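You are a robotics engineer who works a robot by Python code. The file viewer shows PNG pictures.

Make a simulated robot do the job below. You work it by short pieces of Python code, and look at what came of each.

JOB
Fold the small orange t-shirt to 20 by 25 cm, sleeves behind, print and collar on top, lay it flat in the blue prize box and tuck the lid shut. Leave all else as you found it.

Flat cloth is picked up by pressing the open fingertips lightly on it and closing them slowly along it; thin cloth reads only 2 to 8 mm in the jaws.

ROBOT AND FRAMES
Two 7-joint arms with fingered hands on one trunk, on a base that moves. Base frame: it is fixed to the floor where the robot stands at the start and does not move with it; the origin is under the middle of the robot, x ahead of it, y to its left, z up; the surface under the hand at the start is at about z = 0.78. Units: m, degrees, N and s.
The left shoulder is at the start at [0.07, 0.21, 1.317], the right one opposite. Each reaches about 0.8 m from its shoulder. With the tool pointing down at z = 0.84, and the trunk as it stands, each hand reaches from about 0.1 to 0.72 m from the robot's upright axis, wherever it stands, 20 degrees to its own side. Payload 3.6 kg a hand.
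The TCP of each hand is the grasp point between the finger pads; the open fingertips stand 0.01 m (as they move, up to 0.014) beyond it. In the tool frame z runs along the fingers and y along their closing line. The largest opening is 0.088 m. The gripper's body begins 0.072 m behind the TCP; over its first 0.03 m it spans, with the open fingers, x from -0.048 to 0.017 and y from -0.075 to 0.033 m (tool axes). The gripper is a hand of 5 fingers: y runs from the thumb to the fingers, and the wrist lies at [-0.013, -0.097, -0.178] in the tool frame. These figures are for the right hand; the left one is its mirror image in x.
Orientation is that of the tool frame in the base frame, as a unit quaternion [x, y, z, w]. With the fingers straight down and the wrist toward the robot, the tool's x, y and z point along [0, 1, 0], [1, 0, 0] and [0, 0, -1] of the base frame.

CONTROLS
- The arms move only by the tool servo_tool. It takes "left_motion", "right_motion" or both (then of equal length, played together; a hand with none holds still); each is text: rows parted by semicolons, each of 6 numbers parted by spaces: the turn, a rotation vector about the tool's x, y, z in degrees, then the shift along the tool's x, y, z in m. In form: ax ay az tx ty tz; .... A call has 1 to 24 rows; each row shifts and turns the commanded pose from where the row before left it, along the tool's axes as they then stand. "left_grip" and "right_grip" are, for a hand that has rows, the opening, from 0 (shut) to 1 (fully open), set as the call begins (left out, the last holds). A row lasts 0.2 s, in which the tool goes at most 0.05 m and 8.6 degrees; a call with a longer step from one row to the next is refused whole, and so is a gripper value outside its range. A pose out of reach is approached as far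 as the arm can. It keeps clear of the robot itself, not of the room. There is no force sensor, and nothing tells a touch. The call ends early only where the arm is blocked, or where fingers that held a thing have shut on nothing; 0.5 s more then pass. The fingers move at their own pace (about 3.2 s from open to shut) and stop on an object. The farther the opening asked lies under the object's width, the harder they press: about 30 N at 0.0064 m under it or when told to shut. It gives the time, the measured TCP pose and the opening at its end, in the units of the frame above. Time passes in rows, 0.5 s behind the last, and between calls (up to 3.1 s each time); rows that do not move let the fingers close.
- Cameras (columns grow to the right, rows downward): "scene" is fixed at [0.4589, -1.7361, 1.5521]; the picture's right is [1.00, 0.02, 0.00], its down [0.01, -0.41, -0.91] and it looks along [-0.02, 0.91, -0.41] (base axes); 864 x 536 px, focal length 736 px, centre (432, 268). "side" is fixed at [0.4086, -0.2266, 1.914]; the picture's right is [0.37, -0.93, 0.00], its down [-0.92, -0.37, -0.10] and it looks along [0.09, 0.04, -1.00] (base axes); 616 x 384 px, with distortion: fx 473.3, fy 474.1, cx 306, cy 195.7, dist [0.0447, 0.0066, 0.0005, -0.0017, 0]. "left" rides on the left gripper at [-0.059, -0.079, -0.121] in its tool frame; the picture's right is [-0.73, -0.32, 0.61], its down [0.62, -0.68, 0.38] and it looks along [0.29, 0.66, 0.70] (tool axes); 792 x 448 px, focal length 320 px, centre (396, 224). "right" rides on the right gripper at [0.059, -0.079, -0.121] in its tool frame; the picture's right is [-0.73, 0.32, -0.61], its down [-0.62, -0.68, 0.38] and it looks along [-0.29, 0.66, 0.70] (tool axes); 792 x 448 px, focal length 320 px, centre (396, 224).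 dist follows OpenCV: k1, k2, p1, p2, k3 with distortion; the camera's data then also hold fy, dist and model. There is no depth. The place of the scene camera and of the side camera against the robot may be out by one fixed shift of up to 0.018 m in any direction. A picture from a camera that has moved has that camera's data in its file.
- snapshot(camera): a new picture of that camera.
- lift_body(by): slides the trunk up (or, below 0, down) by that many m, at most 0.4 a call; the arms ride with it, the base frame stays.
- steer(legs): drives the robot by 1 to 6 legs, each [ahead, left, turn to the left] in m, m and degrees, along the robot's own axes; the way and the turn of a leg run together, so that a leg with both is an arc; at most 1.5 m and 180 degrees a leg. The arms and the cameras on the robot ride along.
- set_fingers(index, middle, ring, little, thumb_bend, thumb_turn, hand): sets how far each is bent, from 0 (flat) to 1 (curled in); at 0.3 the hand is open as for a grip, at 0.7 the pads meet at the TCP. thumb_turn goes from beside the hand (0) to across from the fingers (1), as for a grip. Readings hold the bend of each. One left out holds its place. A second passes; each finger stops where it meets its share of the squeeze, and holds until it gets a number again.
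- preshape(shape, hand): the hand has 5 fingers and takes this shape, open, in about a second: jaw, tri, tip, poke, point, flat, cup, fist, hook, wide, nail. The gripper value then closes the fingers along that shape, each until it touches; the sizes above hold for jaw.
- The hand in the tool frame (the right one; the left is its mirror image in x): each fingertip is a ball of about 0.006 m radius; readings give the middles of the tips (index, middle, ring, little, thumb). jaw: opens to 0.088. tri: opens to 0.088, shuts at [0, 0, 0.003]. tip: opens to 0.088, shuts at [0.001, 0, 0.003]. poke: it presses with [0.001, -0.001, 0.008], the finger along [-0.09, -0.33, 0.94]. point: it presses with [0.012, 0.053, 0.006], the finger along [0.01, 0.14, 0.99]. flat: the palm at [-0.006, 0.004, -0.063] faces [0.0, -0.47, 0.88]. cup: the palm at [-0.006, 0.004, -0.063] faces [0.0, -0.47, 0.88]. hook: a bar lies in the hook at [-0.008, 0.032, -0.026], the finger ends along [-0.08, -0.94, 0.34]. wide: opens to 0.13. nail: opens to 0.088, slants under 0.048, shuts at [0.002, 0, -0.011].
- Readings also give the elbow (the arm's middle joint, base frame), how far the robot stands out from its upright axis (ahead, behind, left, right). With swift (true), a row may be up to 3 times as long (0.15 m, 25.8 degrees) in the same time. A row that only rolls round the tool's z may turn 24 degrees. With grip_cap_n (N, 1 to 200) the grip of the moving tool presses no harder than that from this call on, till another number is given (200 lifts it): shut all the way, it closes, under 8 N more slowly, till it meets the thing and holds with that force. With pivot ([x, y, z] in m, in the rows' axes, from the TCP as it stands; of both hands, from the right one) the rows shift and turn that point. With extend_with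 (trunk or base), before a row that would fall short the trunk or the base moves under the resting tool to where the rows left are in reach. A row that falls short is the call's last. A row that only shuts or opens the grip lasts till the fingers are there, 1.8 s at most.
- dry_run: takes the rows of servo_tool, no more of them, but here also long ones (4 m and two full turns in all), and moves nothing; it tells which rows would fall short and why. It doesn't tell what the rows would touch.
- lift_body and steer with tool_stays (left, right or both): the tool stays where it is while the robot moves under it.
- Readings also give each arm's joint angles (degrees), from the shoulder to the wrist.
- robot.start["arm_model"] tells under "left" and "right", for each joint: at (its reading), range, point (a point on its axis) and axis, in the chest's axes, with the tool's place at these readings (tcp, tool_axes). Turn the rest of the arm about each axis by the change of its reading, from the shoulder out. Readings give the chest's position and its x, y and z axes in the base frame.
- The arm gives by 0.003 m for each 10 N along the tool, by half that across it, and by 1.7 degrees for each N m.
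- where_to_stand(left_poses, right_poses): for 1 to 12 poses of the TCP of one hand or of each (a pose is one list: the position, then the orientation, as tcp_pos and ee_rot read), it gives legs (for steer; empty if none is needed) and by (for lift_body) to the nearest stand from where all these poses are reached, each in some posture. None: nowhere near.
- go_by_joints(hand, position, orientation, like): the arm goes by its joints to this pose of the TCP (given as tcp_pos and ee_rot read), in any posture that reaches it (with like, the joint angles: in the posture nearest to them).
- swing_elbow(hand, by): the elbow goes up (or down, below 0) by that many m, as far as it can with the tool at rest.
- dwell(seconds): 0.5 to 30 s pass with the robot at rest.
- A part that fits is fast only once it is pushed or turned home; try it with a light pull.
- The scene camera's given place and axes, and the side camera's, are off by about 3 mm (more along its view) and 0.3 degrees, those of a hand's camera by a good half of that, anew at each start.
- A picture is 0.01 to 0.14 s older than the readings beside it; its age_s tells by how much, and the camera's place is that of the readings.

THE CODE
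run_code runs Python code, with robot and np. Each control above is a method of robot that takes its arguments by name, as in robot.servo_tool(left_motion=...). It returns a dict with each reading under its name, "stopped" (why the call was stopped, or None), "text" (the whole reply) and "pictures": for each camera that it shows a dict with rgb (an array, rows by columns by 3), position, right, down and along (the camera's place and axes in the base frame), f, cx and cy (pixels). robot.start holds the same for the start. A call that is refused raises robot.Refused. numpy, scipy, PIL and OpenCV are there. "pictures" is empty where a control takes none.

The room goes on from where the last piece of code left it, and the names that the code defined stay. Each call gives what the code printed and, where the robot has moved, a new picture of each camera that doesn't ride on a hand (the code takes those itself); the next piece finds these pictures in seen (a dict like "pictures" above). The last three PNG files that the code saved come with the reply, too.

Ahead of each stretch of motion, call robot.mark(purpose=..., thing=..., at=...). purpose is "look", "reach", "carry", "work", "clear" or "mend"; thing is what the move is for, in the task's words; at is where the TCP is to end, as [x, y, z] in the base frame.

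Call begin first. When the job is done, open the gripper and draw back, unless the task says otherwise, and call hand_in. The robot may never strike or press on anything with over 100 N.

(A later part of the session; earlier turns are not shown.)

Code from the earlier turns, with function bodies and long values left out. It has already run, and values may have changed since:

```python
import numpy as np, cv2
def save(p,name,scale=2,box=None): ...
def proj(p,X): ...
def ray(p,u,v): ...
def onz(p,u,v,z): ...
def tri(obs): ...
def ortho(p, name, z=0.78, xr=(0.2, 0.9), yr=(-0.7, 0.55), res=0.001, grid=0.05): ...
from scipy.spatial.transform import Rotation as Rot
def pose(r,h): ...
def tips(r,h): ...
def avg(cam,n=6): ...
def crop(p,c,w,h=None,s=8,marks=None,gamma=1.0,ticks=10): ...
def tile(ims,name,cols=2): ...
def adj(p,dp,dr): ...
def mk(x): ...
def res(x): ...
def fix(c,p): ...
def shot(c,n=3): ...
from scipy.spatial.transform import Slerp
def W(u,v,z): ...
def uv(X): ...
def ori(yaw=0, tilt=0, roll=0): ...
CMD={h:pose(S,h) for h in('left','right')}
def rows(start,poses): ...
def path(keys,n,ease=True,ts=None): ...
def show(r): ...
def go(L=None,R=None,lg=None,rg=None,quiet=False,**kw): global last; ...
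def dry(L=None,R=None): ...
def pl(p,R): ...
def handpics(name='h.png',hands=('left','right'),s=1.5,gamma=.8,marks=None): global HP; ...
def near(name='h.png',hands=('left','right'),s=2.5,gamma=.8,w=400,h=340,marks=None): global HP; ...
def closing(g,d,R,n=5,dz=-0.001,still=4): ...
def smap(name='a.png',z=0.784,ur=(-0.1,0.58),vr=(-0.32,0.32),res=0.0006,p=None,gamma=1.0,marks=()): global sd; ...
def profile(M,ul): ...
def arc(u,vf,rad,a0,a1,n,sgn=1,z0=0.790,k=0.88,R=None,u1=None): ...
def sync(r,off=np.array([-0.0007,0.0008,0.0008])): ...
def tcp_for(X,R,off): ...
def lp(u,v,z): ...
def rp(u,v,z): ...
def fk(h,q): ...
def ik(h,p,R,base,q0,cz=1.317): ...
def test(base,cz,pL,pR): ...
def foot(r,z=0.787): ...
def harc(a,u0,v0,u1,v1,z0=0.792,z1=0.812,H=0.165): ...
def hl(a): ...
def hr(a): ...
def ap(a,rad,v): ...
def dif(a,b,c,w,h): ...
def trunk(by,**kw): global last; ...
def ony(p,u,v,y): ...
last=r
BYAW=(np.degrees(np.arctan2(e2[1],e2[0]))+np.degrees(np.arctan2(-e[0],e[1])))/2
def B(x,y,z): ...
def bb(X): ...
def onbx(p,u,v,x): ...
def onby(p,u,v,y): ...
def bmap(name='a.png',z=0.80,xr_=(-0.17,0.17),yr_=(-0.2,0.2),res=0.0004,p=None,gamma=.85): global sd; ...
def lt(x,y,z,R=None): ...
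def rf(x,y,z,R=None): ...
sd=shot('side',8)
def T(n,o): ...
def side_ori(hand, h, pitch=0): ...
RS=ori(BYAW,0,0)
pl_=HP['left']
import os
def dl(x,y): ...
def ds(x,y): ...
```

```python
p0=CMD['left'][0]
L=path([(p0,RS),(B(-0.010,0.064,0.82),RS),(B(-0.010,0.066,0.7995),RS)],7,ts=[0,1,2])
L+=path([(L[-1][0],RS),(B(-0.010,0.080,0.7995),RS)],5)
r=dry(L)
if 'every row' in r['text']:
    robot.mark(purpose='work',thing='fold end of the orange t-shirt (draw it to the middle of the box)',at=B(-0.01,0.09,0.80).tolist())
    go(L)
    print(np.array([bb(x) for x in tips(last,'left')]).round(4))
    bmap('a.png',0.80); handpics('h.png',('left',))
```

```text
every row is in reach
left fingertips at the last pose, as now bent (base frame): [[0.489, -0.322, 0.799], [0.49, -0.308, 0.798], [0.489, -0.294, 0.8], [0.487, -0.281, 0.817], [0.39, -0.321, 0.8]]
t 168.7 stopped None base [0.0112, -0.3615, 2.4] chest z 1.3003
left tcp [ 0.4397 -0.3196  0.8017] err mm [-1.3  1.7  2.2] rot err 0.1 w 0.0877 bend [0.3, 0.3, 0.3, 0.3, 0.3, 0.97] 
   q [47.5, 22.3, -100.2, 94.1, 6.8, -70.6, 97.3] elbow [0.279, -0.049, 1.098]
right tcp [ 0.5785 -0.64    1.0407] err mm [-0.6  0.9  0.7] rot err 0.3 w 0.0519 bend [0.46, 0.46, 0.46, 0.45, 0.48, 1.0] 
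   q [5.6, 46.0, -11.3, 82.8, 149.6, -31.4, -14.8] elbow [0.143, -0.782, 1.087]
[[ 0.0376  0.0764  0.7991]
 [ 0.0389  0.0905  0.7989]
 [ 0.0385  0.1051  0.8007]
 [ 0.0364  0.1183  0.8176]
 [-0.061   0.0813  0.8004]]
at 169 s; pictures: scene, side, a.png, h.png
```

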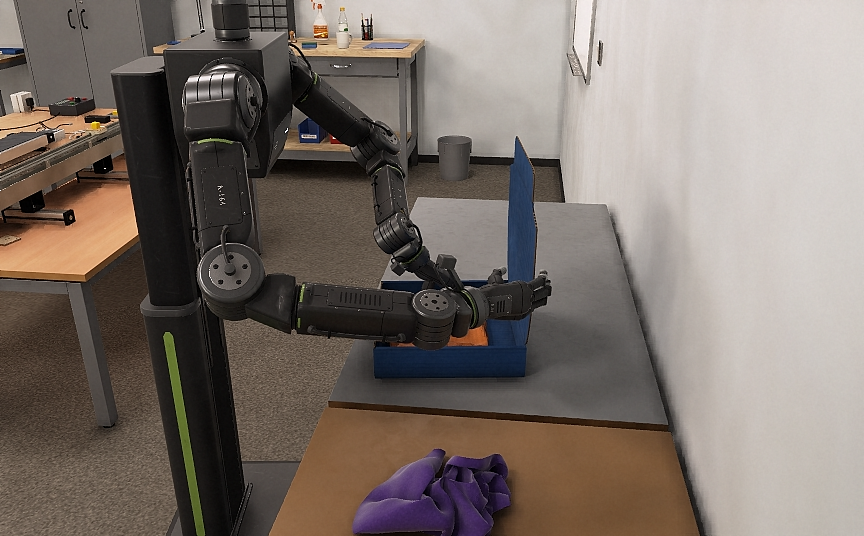

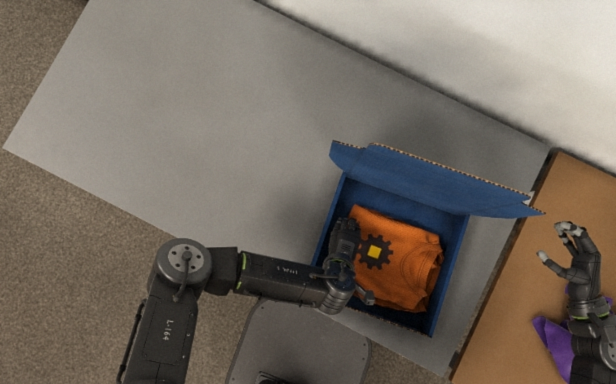

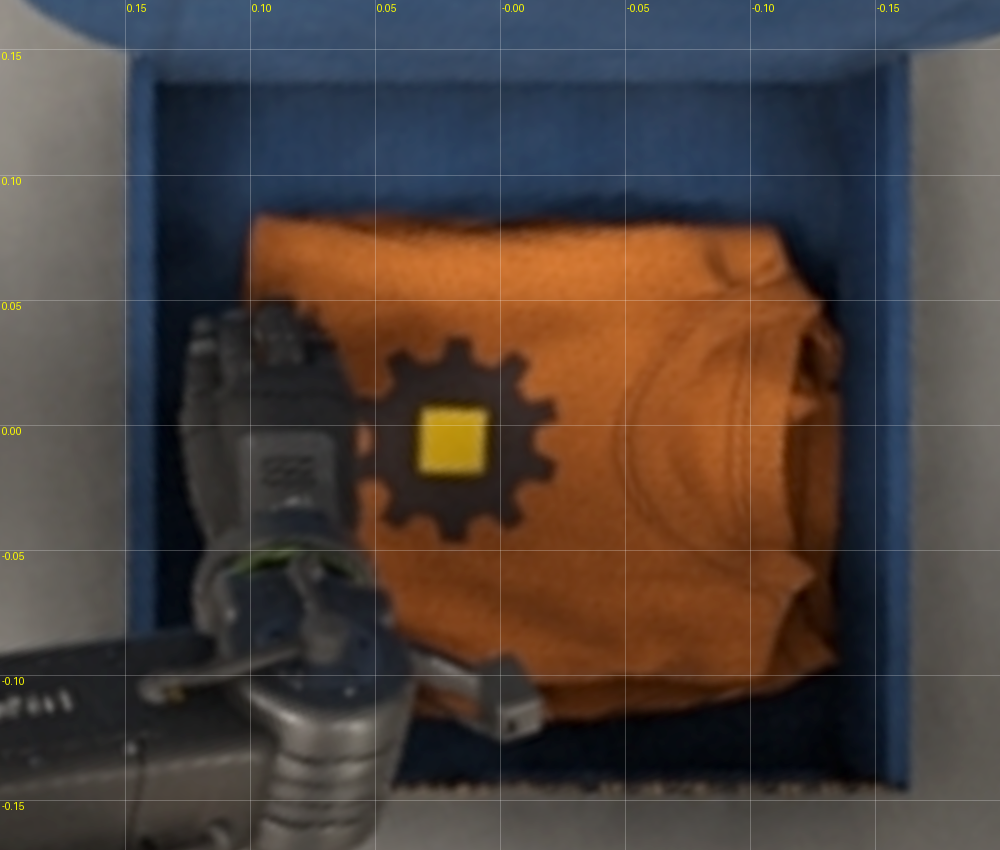

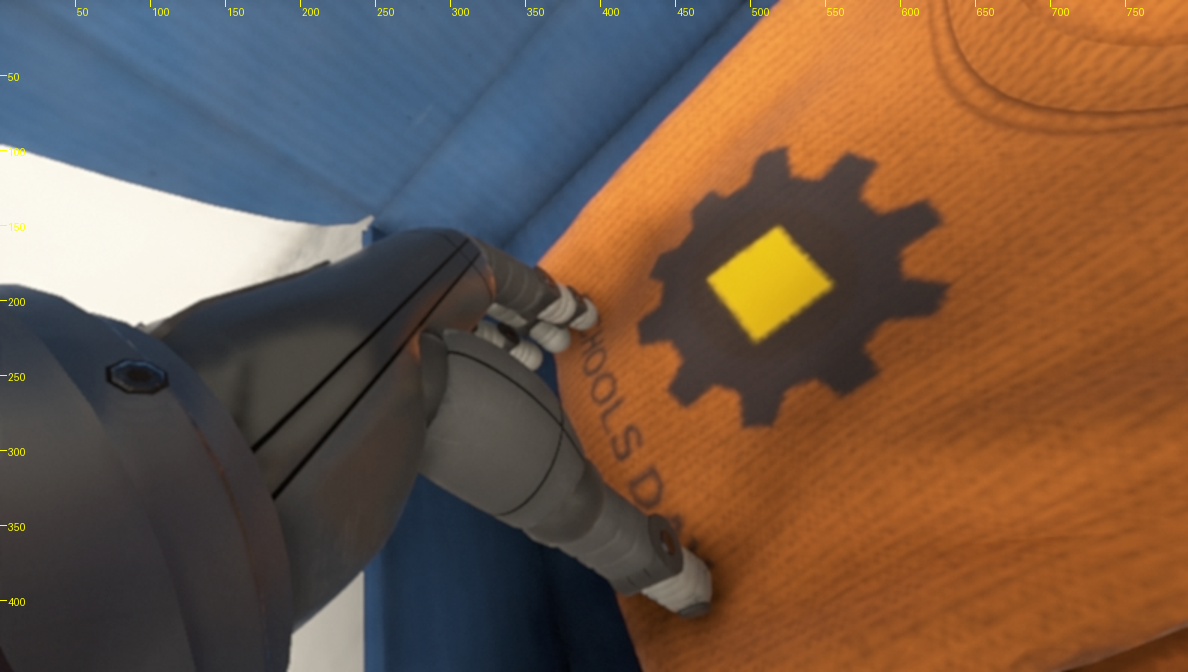

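```python
p0=CMD['left'][0]; R2=ori(BYAW,-2,0)
L=path([(p0,RS),(B(-0.010,0.0815,0.7985),R2),(B(-0.010,0.088,0.798),R2)],5,ts=[0,1,2.5])
L+=[L[-1]]
L+=path([(L[-1][0],R2),(B(-0.010,0.086,0.83),R2),(B(-0.010,0.085,0.885),ori(BYAW,5,0))],7,ts=[0,1,2])
r=dry(L)
if 'every row' in r['text']:
    go(L)
    bmap('a.png',0.80); handpics('h.png',('left',))
```

```text
every row is in reach
left fingertips at the last pose, as now bent (base frame): [[0.489, -0.317, 0.888], [0.49, -0.303, 0.888], [0.489, -0.289, 0.89], [0.485, -0.276, 0.906], [0.389, -0.316, 0.881]]
t 172.1 stopped None base [0.0112, -0.3615, 2.4] chest z 1.2994
left tcp [ 0.4396 -0.3143  0.8864] err mm [-1.2  2.   1.4] rot err 0.2 w 0.0879 bend [0.3, 0.3, 0.3, 0.3, 0.29, 0.97] 
   q [63.7, 24.8, -110.4, 110.8, 12.2, -80.9, 107.0] elbow [0.32, -0.033, 1.162]
right tcp [ 0.5782 -0.6397  1.0409] err mm [-0.9  1.2  0.9] rot err 0.3 w 0.0519 bend [0.46, 0.46, 0.46, 0.45, 0.48, 1.0] 
   q [5.5, 46.2, -11.2, 83.0, 149.6, -31.3, -14.7] elbow [0.143, -0.783, 1.087]
at 172 s; pictures: scene, side, a.png, h.png
```

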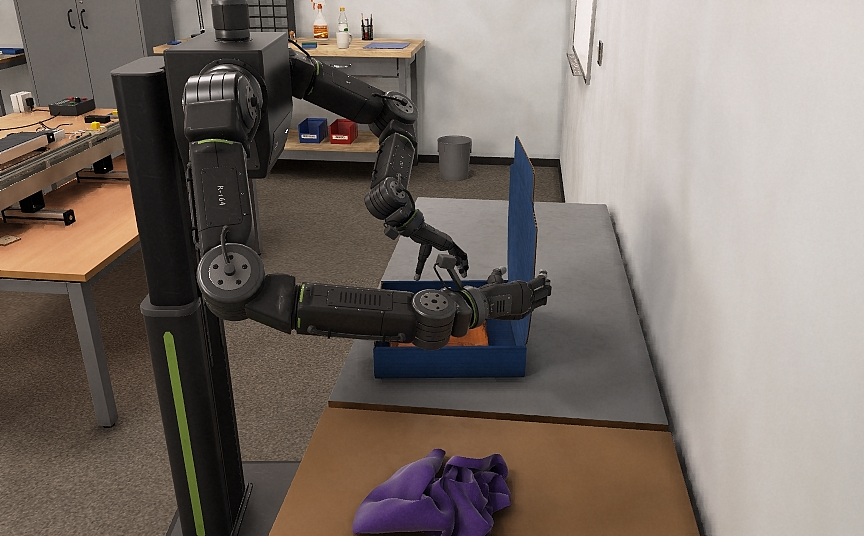

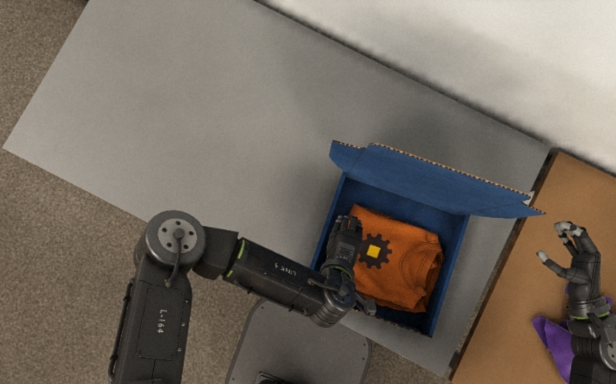

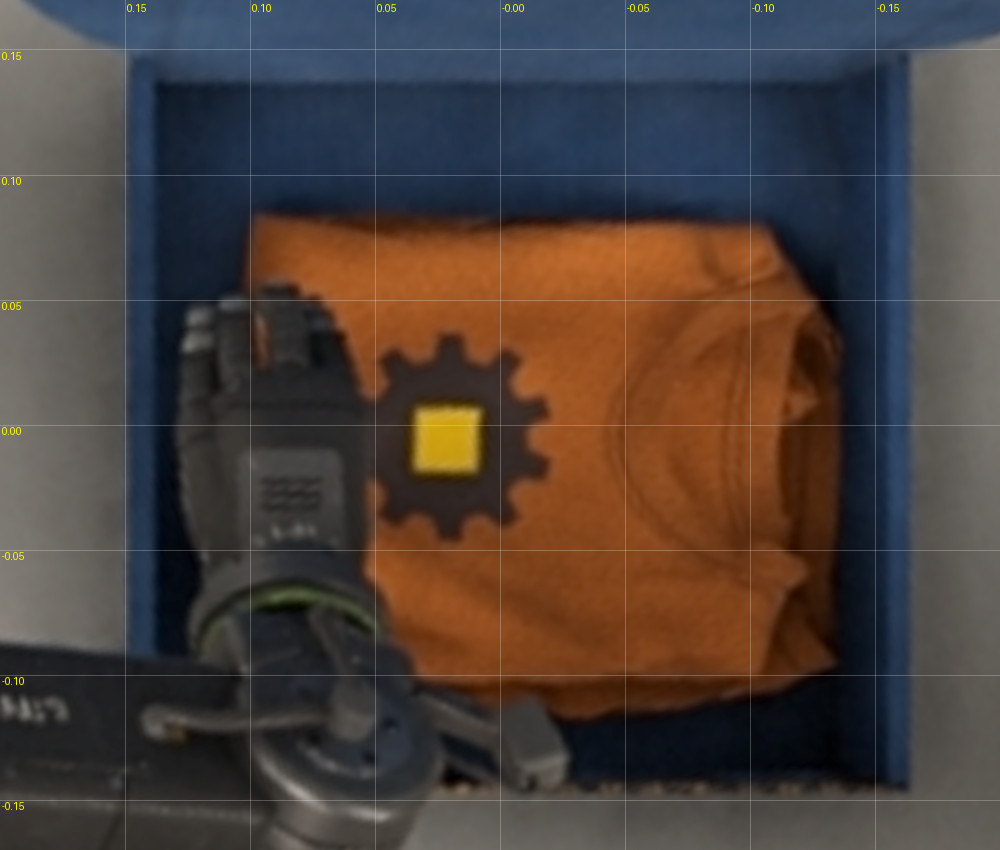

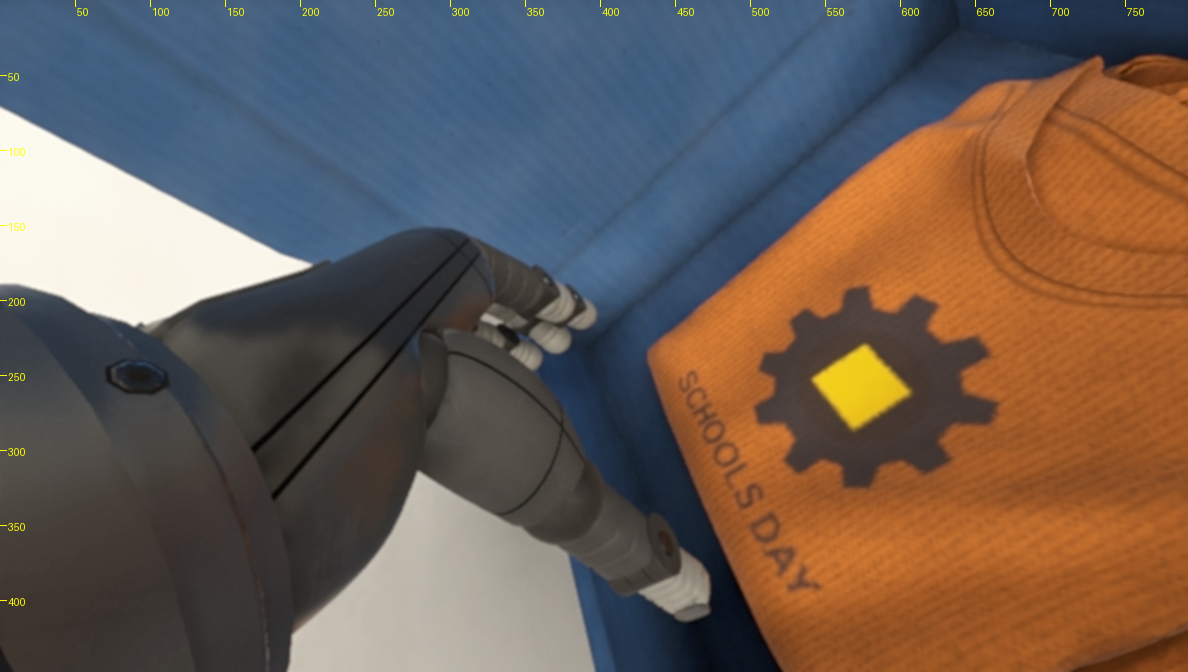

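```python
def handpts(h,P,R,w=0.05):
    s=1 if h=='right' else -1
    pts=[]
    for x in (0.012,-0.042):
        for y,z in ((w/2+0.006,0.006),(w/2+0.02,-0.02),(0.058,-0.05),(0.035,-0.08)): pts.append([s*x,y,z])
    pts+=[[0,-w/2-0.012,0.005],[0,-0.055,-0.04],[s*0.059,-0.079,-0.121],[-s*0.013,-0.097,-0.178]]
    return np.array([bb(x) for x in P+R.apply(np.array(pts))])
p0,R0=CMD['left']
Rl=side_ori('left',20)
Rm=Slerp([0,1],Rot.from_quat([R0.as_quat(),Rl.as_quat()]))([0.6])[0]
L=path([(p0,R0),(B(0.035,0.215,0.985),Rm),(B(.115,.245,1.04),Rl)],18,ts=[0,0.6,1])
for P,R in L:
    q=handpts('left',P,R,0.07); 
    d=np.hypot(q[:,0]-0.141,np.maximum(q[:,1]-0.19,0)); print(bb(P).round(3),d.min().round(3),q[:,2].min().round(3))
r=dry(L)
for ph,h in [(0,8),(30,30),(65,58)]:
    for hand,s in (('left',1),('right',-1)):
        P=B(0.141-0.042*np.sin(np.radians(ph)),s*(0.134+0.042*np.cos(np.radians(ph))),1.04)
        print(hand,ph,handpts(hand,P,side_ori(hand,h),0.0)[-2:].round(3).tolist())
```

```text
[-0.009  0.094  0.891] 0.097 0.881
[-0.008  0.106  0.898] 0.097 0.888
[-0.007  0.119  0.906] 0.095 0.896
[-0.004  0.133  0.915] 0.092 0.903
[-0.     0.147  0.925] 0.089 0.91
[0.005 0.162 0.936] 0.085 0.917
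[0.011 0.177 0.947] 0.079 0.925
[0.017 0.19  0.959] 0.074 0.933
[0.024 0.202 0.97 ] 0.072 0.941
[0.032 0.212 0.981] 0.07 0.949
[0.04  0.22  0.991] 0.066 0.956
[0.05  0.227 1.001] 0.062 0.964
[0.062 0.232 1.01 ] 0.058 0.971
[0.074 0.237 1.018] 0.057 0.978
[0.086 0.24  1.025] 0.057 0.984
[0.098 0.243 1.031] 0.059 0.99
[0.107 0.244 1.036] 0.062 0.994
[0.115 0.245 1.04 ] 0.065 0.998
every row is in reach
left fingertips at the last pose, as now bent (base frame): [[0.605, -0.132, 1.047], [0.606, -0.133, 1.032], [0.605, -0.131, 1.019], [0.597, -0.116, 1.006], [0.512, -0.169, 1.041]]
left 0 [[0.046, 0.285, 1.099], [0.02, 0.339, 1.027]]
right 0 [[0.046, -0.285, 1.099], [0.02, -0.339, 1.027]]
left 30 [[-0.009, 0.236, 1.099], [-0.053, 0.276, 1.027]]
right 30 [[-0.009, -0.236, 1.099], [-0.053, -0.276, 1.027]]
left 65 [[-0.042, 0.149, 1.099], [-0.099, 0.164, 1.027]]
right 65 [[-0.042, -0.149, 1.099], [-0.099, -0.164, 1.027]]
at 172 s; pictures: scene, side
```

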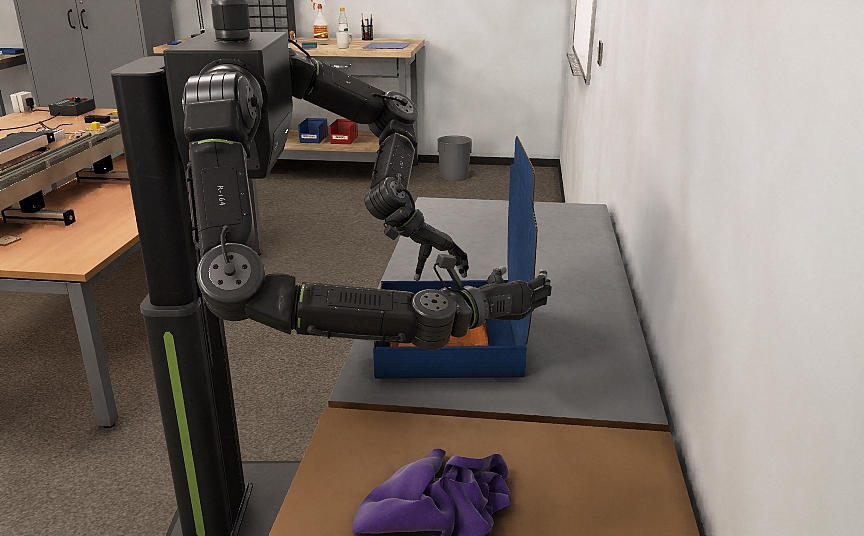

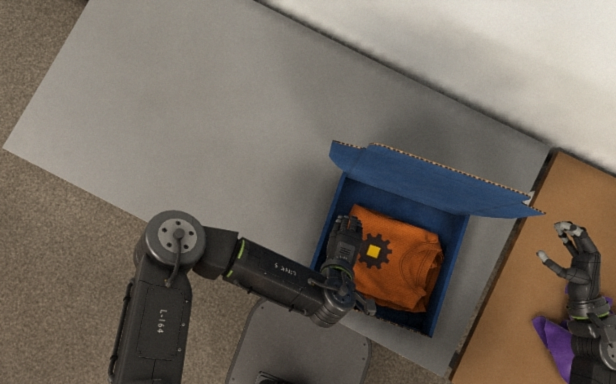

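```python
robot.mark(purpose='reach',thing='left side flap of the box lid',at=L[-1][0].tolist())
go(L,lg=0.6)
bmap('a.png',0.80)
mk=[B(0.141,s*y,z) for s in (1,-1) for y,z in ((0.134,1.121),(0.19,1.097),(0.134,1.04),(0.176,1.04),(0.19,1.04))]
handpics('h.png',marks=mk)
```

```text
t 176.2 stopped None base [0.0112, -0.3615, 2.4] chest z 1.3
left tcp [ 0.5578 -0.1486  1.0414] err mm [-1.3  2.7  1.4] rot err 0.2 w 0.0525 bend [0.46, 0.46, 0.46, 0.47, 0.47, 0.99] 
   q [8.2, 43.2, -24.4, 95.6, -26.1, 12.2, 158.3] elbow [0.12, 0.056, 1.074]
right tcp [ 0.5784 -0.6391  1.041 ] err mm [-0.7  1.8  1. ] rot err 0.3 w 0.0519 bend [0.46, 0.46, 0.46, 0.45, 0.48, 1.0] 
   q [5.6, 46.1, -11.3, 82.8, 149.6, -31.4, -14.8] elbow [0.143, -0.782, 1.087]
at 176 s; pictures: scene, side, a.png, h.png
```

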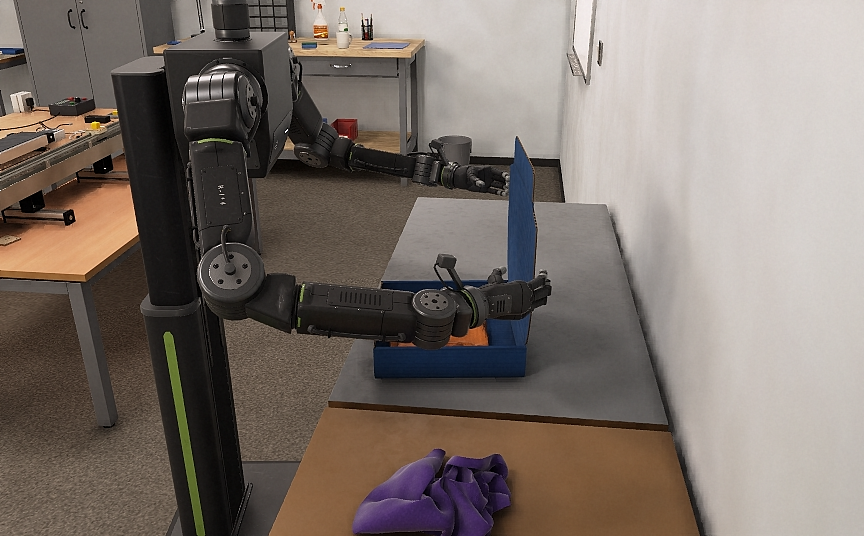

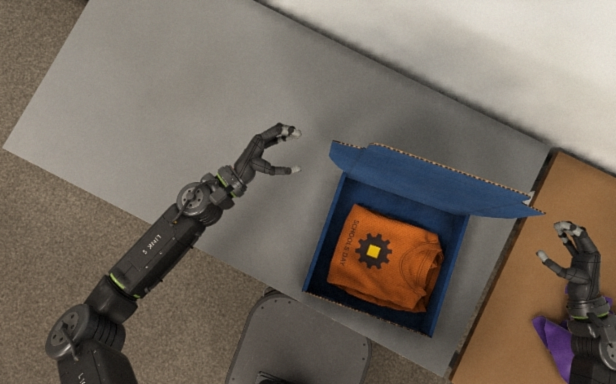

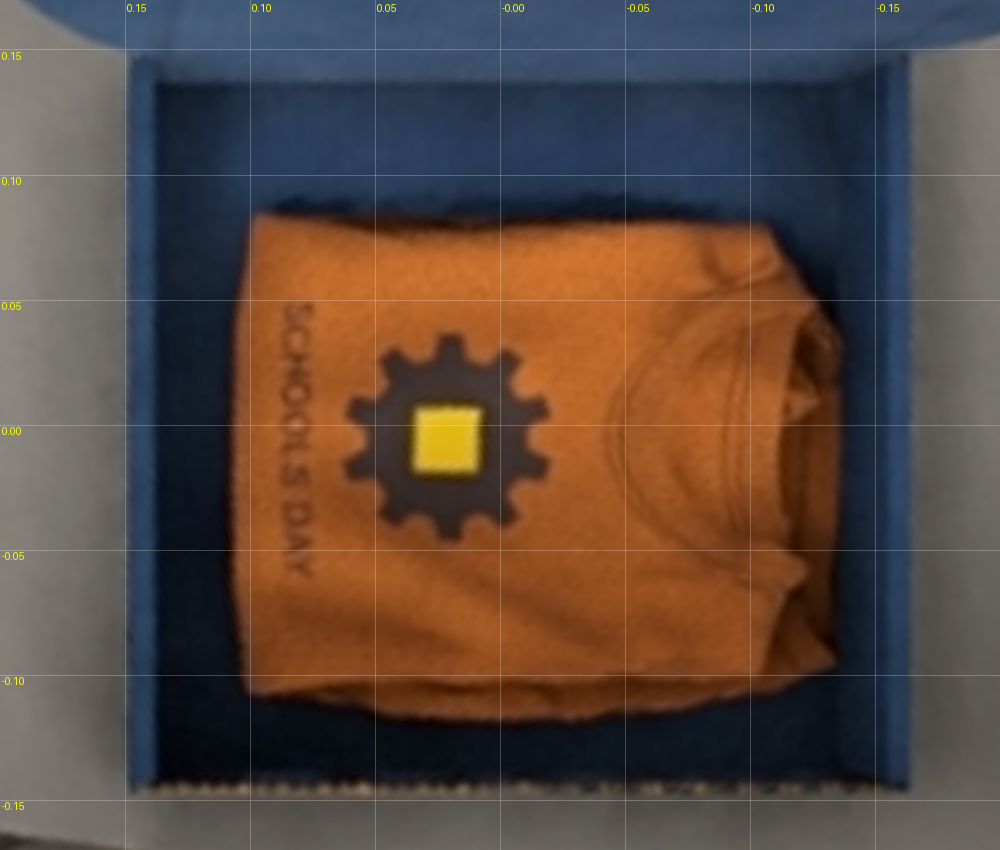

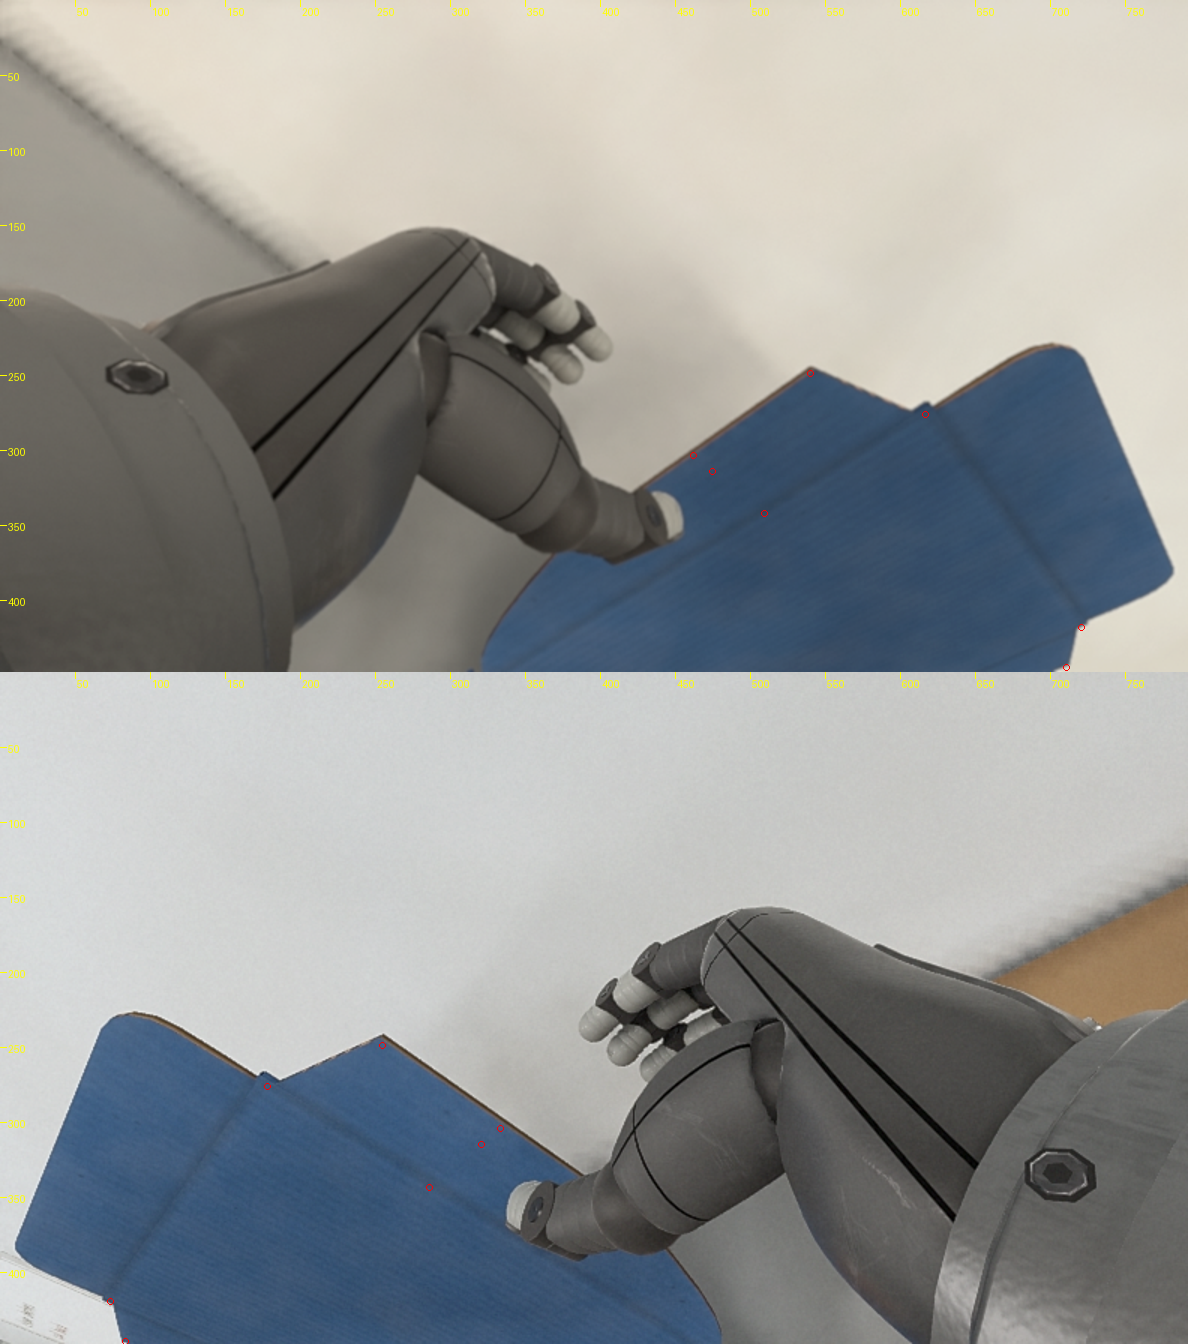

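```python
hl,hr=HP['left'],HP['right']
def pL(x,y): return (hl,x/1.5,y/1.5)
def pR(x,y): return (hr,x/1.5,(y-672)/1.5)
T('L top crease',[pL(928,404),pR(106,1298)])
T('R top crease',[pL(1085,622),pR(263,1074)])
T('L flap corner',[pL(811,369),pR(124,1343)])
T('R flap corner',[pL(1066,670),pR(382,1037)])
CX=0.141;CY=0.136;ZF=1.04
def flap_pose(hand,ph,h,r=0.041,off=(0,0,0),z=ZF):
    s=1 if hand=='left' else -1
    X=B(CX-r*np.sin(np.radians(ph)),s*(CY+r*np.cos(np.radians(ph))),z)-np.array([-0.001,0.0018,0.001])
    R=side_ori(hand,h); return (X-R.apply(np.array(off)),R)
P={}
for hand,s in (('left',1),('right',-1)):
    g=flap_pose(hand,0,8)
    P[hand]=path([CMD[hand],(g[0]-g[1].apply([0,0,0.03]),side_ori(hand,12)),g],8,ts=[0,1,1.8])
    print([bb(x[0]).round(3).tolist() for x in P[hand]])
r=dry(P['left'],P['right'])
```

```text
L top crease [0.142 0.137 1.124] [[0.0, -0.0], [0.1, 0.0]]
R top crease [ 0.143 -0.136  1.125] [[0.2, -0.1], [0.4, 0.2]]
L flap corner [0.141 0.192 1.098] [[-0.8, 0.6], [-0.5, -0.2]]
R flap corner [ 0.141 -0.193  1.098] [[1.5, -0.7], [2.5, 1.8]]
[[0.12, 0.239, 1.04], [0.126, 0.23, 1.039], [0.132, 0.22, 1.039], [0.137, 0.209, 1.039], [0.139, 0.198, 1.039], [0.141, 0.188, 1.039], [0.142, 0.18, 1.039], [0.142, 0.175, 1.039]]
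[[0.12, -0.24, 1.04], [0.126, -0.232, 1.039], [0.132, -0.223, 1.039], [0.137, -0.212, 1.039], [0.139, -0.202, 1.039], [0.141, -0.192, 1.039], [0.142, -0.184, 1.039], [0.142, -0.179, 1.039]]
every row is in reach
left fingertips at the last pose, as now bent (base frame): [[0.62, -0.216, 1.045], [0.621, -0.215, 1.03], [0.621, -0.212, 1.017], [0.62, -0.202, 1.005], [0.556, -0.227, 1.04]]
right fingertips at the last pose, as now bent (base frame): [[0.636, -0.573, 1.045], [0.635, -0.573, 1.031], [0.635, -0.576, 1.017], [0.636, -0.586, 1.004], [0.57, -0.567, 1.04]]
at 176 s; pictures: scene, side
```

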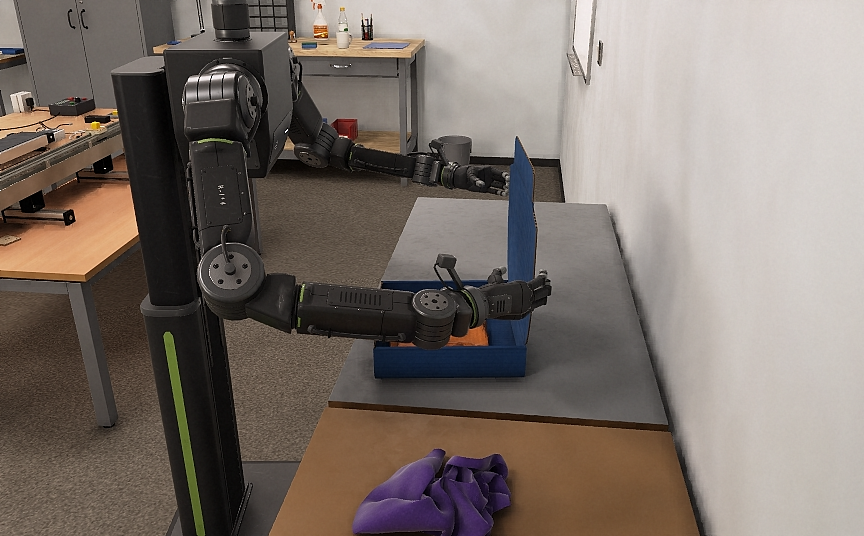

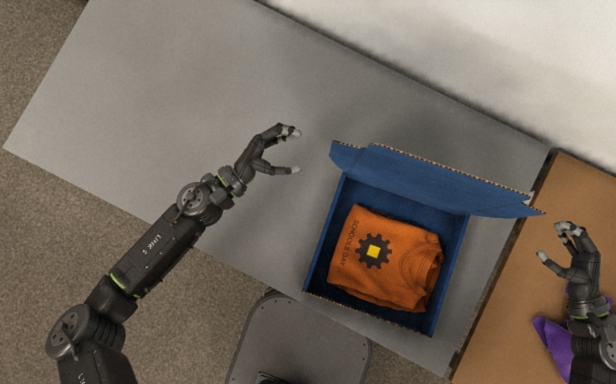

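```python
CX=0.143
for hand in ('left','right'):
    g=flap_pose(hand,0,8)
    P[hand]=path([CMD[hand],(g[0]-g[1].apply([0,0,0.03]),side_ori(hand,12)),g],7,ts=[0,1,1.8])
robot.mark(purpose='reach',thing='side flaps of the box lid',at=P['right'][-1][0].tolist())
go(P['left'],P['right'],lg=0.35,rg=0.35,quiet=True)
go([CMD['left']],[CMD['right']],lg=0,rg=0,grip_cap_n=8)
near('h.png')
for h in ('left','right'): print(np.array([bb(x) for x in tips(last,h)]).round(4))
```

```text
t 180.5 stopped None base [0.0112, -0.3615, 2.4] chest z 1.2998
left tcp [ 0.5904 -0.2172  1.0409] err mm [-0.5  2.7  1.9] rot err 0.2 w 0.0 bend [0.7, 0.71, 0.71, 0.71, 0.67, 1.0] 
   q [27.4, 40.7, -44.4, 84.0, -16.1, 18.9, 152.8] elbow [0.193, 0.042, 1.091]
right tcp [ 0.6046 -0.5715  1.04  ] err mm [-0.7  2.1  1. ] rot err 0.3 w 0.0014 bend [0.71, 0.71, 0.71, 0.71, 0.67, 1.0] 
   q [19.1, 38.2, -17.9, 73.1, 137.2, -42.4, -7.8] elbow [0.199, -0.746, 1.076]
[[0.1459 0.175  1.0451]
 [0.1464 0.1761 1.0303]
 [0.1456 0.1776 1.0164]
 [0.1458 0.1881 1.0051]
 [0.1353 0.1749 1.0409]]
[[ 0.1467 -0.1736  1.0448]
 [ 0.1457 -0.1752  1.0311]
 [ 0.1455 -0.1776  1.017 ]
 [ 0.1449 -0.187   1.0046]
 [ 0.1351 -0.1735  1.0401]]
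at 180 s; pictures: scene, side, h.png
```

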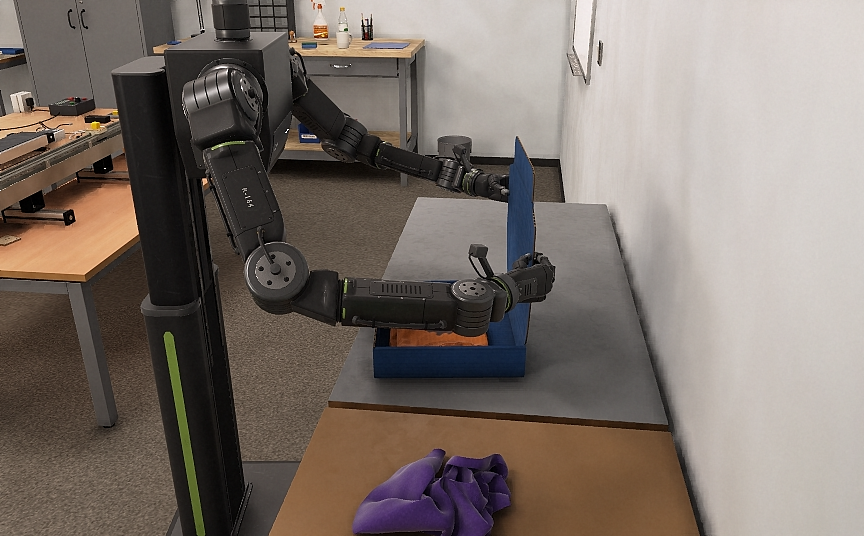

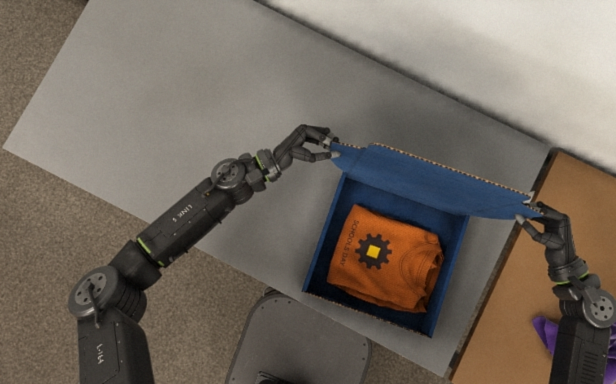

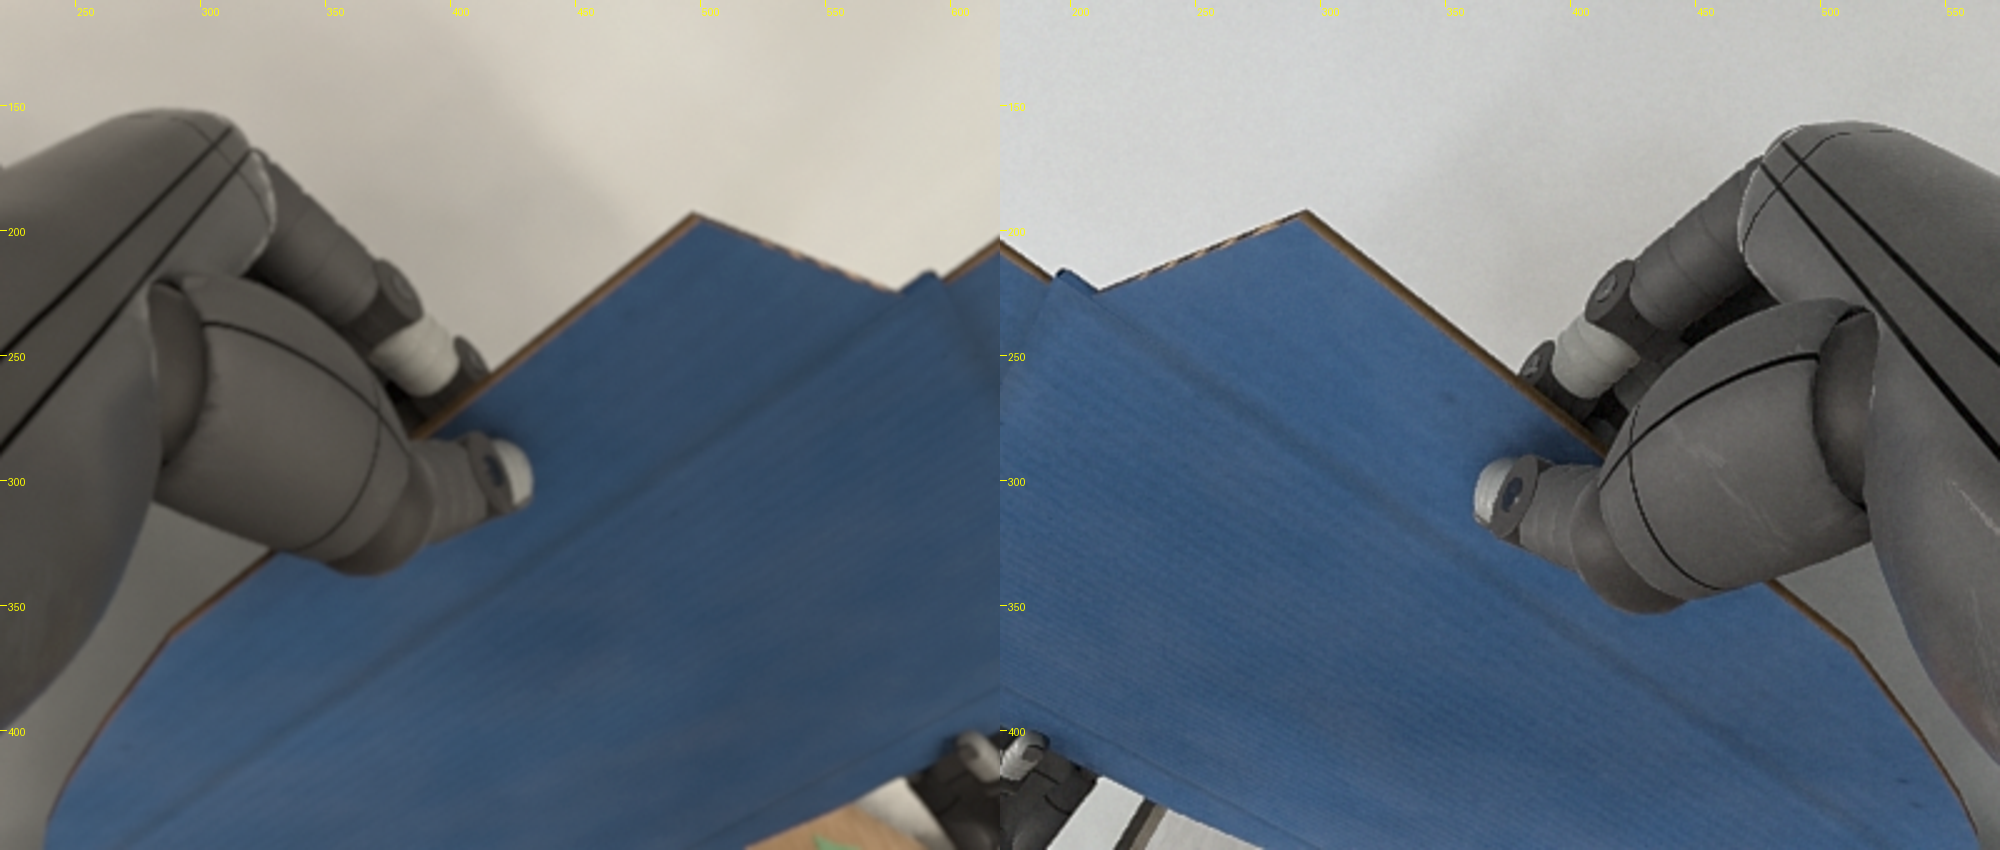

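```python
CX=0.141
off=(0,-0.002,0.003)
n=10
for hand in ('left','right'):
    P[hand]=[]
    for i in range(1,n+1):
        s_=i/n; s_=0.5*s_+0.25*(1-np.cos(np.pi*s_))
        P[hand].append(flap_pose(hand,66*s_,8+50*s_,r=0.0385,off=off))
    print(bb(CMD[hand][0]).round(4),bb(flap_pose(hand,0,8,r=0.0385,off=off)[0]).round(4))
r=dry(P['left'],P['right'])
if 'every row' in r['text']:
    robot.mark(purpose='work',thing='side flaps of the box lid (fold them in)',at=P['right'][-1][0].tolist())
    go(P['left'],P['right'])
    handpics('h.png'); bmap('a.png',1.08,xr_=(-0.05,0.22),yr_=(-0.25,0.25),res=0.0005)
    for h in ('left','right'): print(np.array([bb(x) for x in tips(last,h)]).round(4))
```

```text
[0.1439 0.1752 1.039 ] [0.1435 0.1759 1.039 ]
[ 0.1439 -0.1788  1.039 ] [ 0.1435 -0.1796  1.039 ]
every row is in reach
left fingertips at the last pose, as now bent (base frame): [[0.556, -0.241, 1.044], [0.556, -0.24, 1.03], [0.554, -0.24, 1.016], [0.546, -0.233, 1.004], [0.55, -0.25, 1.04]]
right fingertips at the last pose, as now bent (base frame): [[0.569, -0.553, 1.045], [0.568, -0.553, 1.031], [0.567, -0.554, 1.017], [0.558, -0.56, 1.004], [0.561, -0.543, 1.04]]
t 183.1 stopped None base [0.0111, -0.3615, 2.4] chest z 1.2993
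left tcp [ 0.5511 -0.2387  1.0415] err mm [-2.1  4.9  2.5] rot err 0.5 w 0.0 bend [0.68, 0.71, 0.71, 0.71, 0.68, 1.0] 
   q [-7.3, -7.9, -12.1, 108.2, -59.2, -19.2, 138.0] elbow [0.06, -0.196, 0.995]
right tcp [ 0.5631 -0.5556  1.0409] err mm [-2.7 -2.4  1.9] rot err 0.4 w 0.0002 bend [0.7, 0.71, 0.71, 0.72, 0.69, 1.0] 
   q [-4.9, 26.0, -17.2, 111.1, 125.3, 30.1, -14.2] elbow [0.094, -0.694, 1.019]
[[0.109  0.1594 1.0462]
 [0.1082 0.1597 1.0325]
 [0.1055 0.1594 1.0186]
 [0.0959 0.1653 1.0058]
 [0.1013 0.1505 1.0427]]
[[ 0.1082 -0.1604  1.0471]
 [ 0.1067 -0.16    1.0318]
 [ 0.105  -0.1629  1.0166]
 [ 0.0956 -0.167   1.0061]
 [ 0.1005 -0.1519  1.0412]]
at 183 s; pictures: scene, side, h.png, a.png
```

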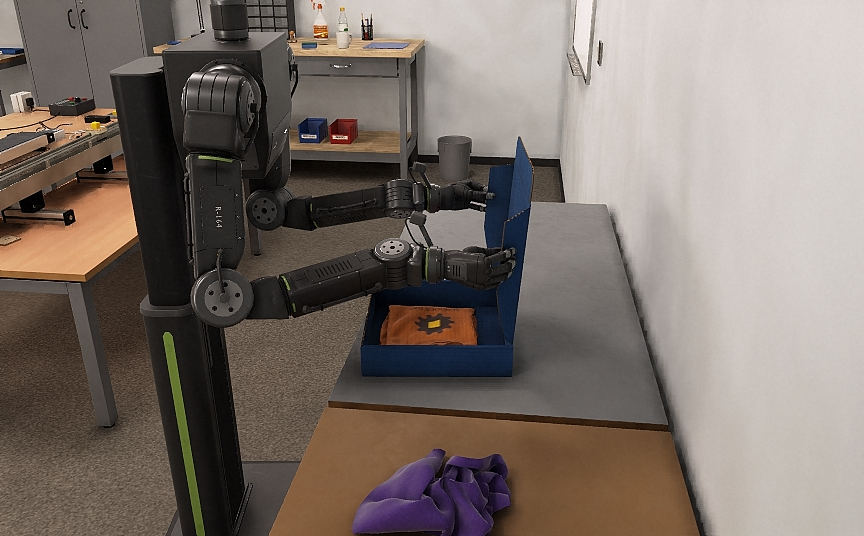

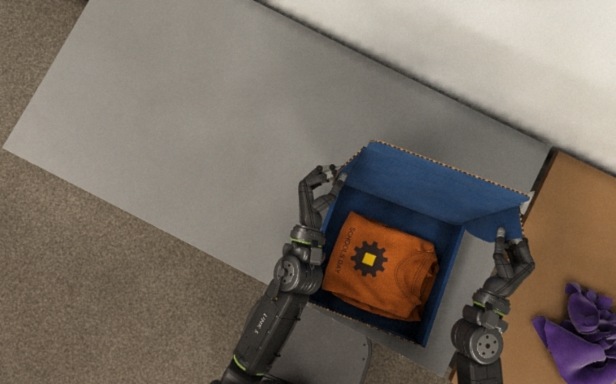

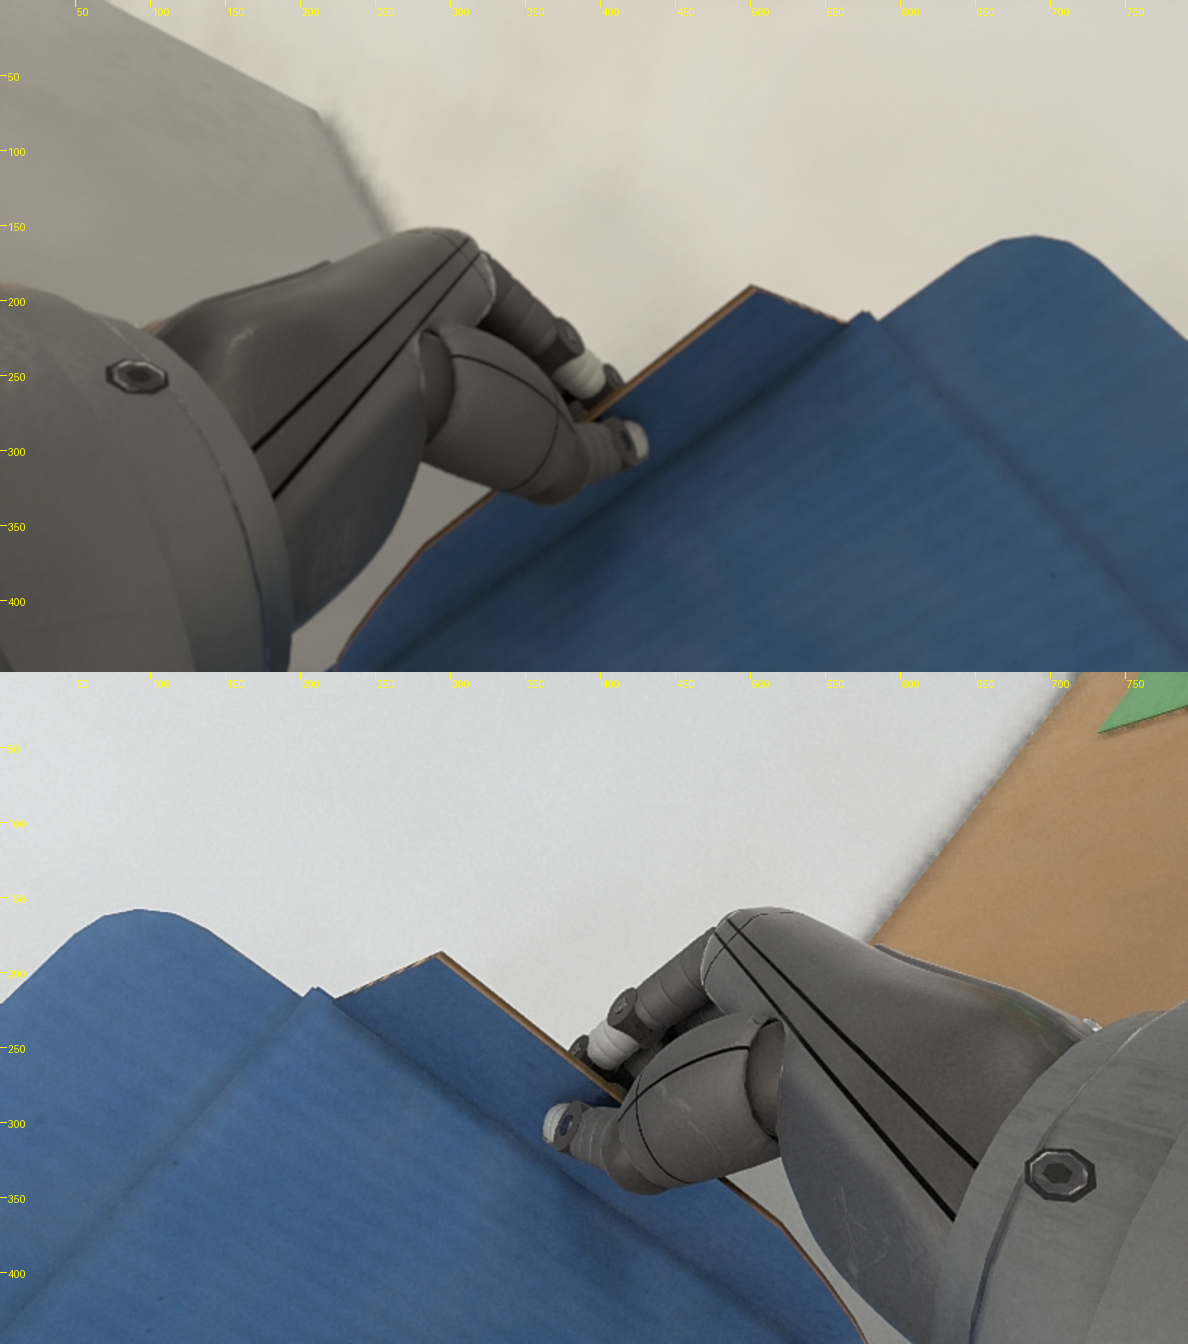

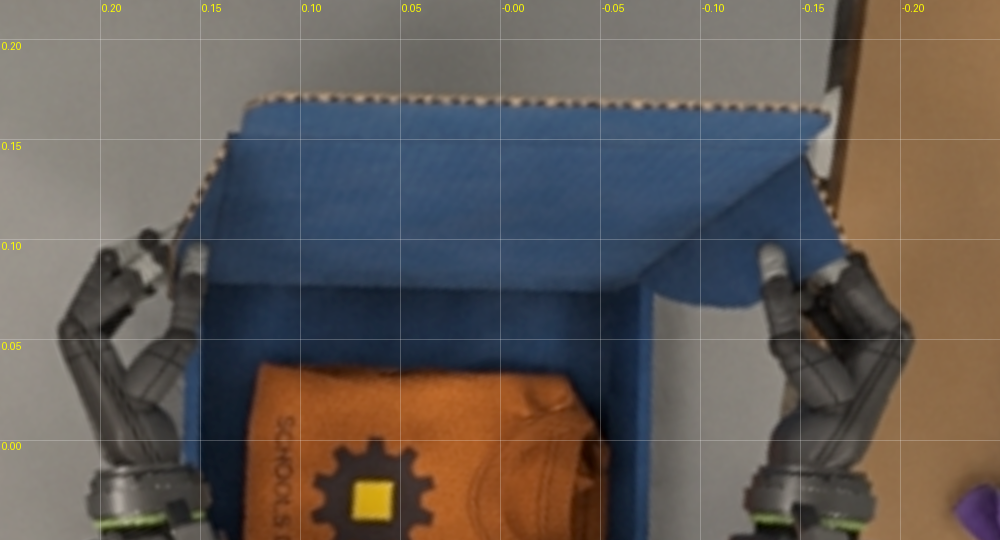

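```python
go([CMD['left']],[CMD['right']],lg=0.5,rg=0.5)
handpics('h.png'); bmap('a.png',0.846,xr_=(-0.25,0.25),yr_=(-0.25,0.25),res=0.0005)
sc=shot('scene',5)
crop(sc,proj(sc,[B(0,0,0.95)])[0],260,280,s=4,ticks=20).save('b.png')
for h in ('left','right'): print(np.array([bb(x) for x in tips(last,h)]).round(4))
```

```text
t 184.7 stopped None base [0.0112, -0.3615, 2.4] chest z 1.2992
left tcp [ 0.5522 -0.2415  1.041 ] err mm [-1.   2.1  2. ] rot err 0.3 w 0.0433 bend [0.5, 0.5, 0.51, 0.5, 0.51, 1.0] 
   q [-7.3, -8.3, -12.3, 108.0, -59.4, -19.0, 138.2] elbow [0.06, -0.198, 0.996]
right tcp [ 0.5643 -0.5519  1.04  ] err mm [-1.5  1.3  1. ] rot err 0.2 w 0.0435 bend [0.5, 0.5, 0.5, 0.5, 0.5, 1.0] 
   q [-4.7, 25.7, -17.5, 110.9, 125.4, 30.0, -14.2] elbow [0.095, -0.692, 1.018]
[[0.1223 0.1762 1.0459]
 [0.1222 0.1768 1.032 ]
 [0.1191 0.1799 1.0176]
 [0.1101 0.1861 1.0051]
 [0.0905 0.1299 1.0415]]
[[ 0.1214 -0.1768  1.046 ]
 [ 0.1206 -0.1775  1.0308]
 [ 0.12   -0.1795  1.0164]
 [ 0.1112 -0.1864  1.0046]
 [ 0.091  -0.1294  1.0404]]
at 185 s; pictures: scene, side, h.png, a.png, b.png
```

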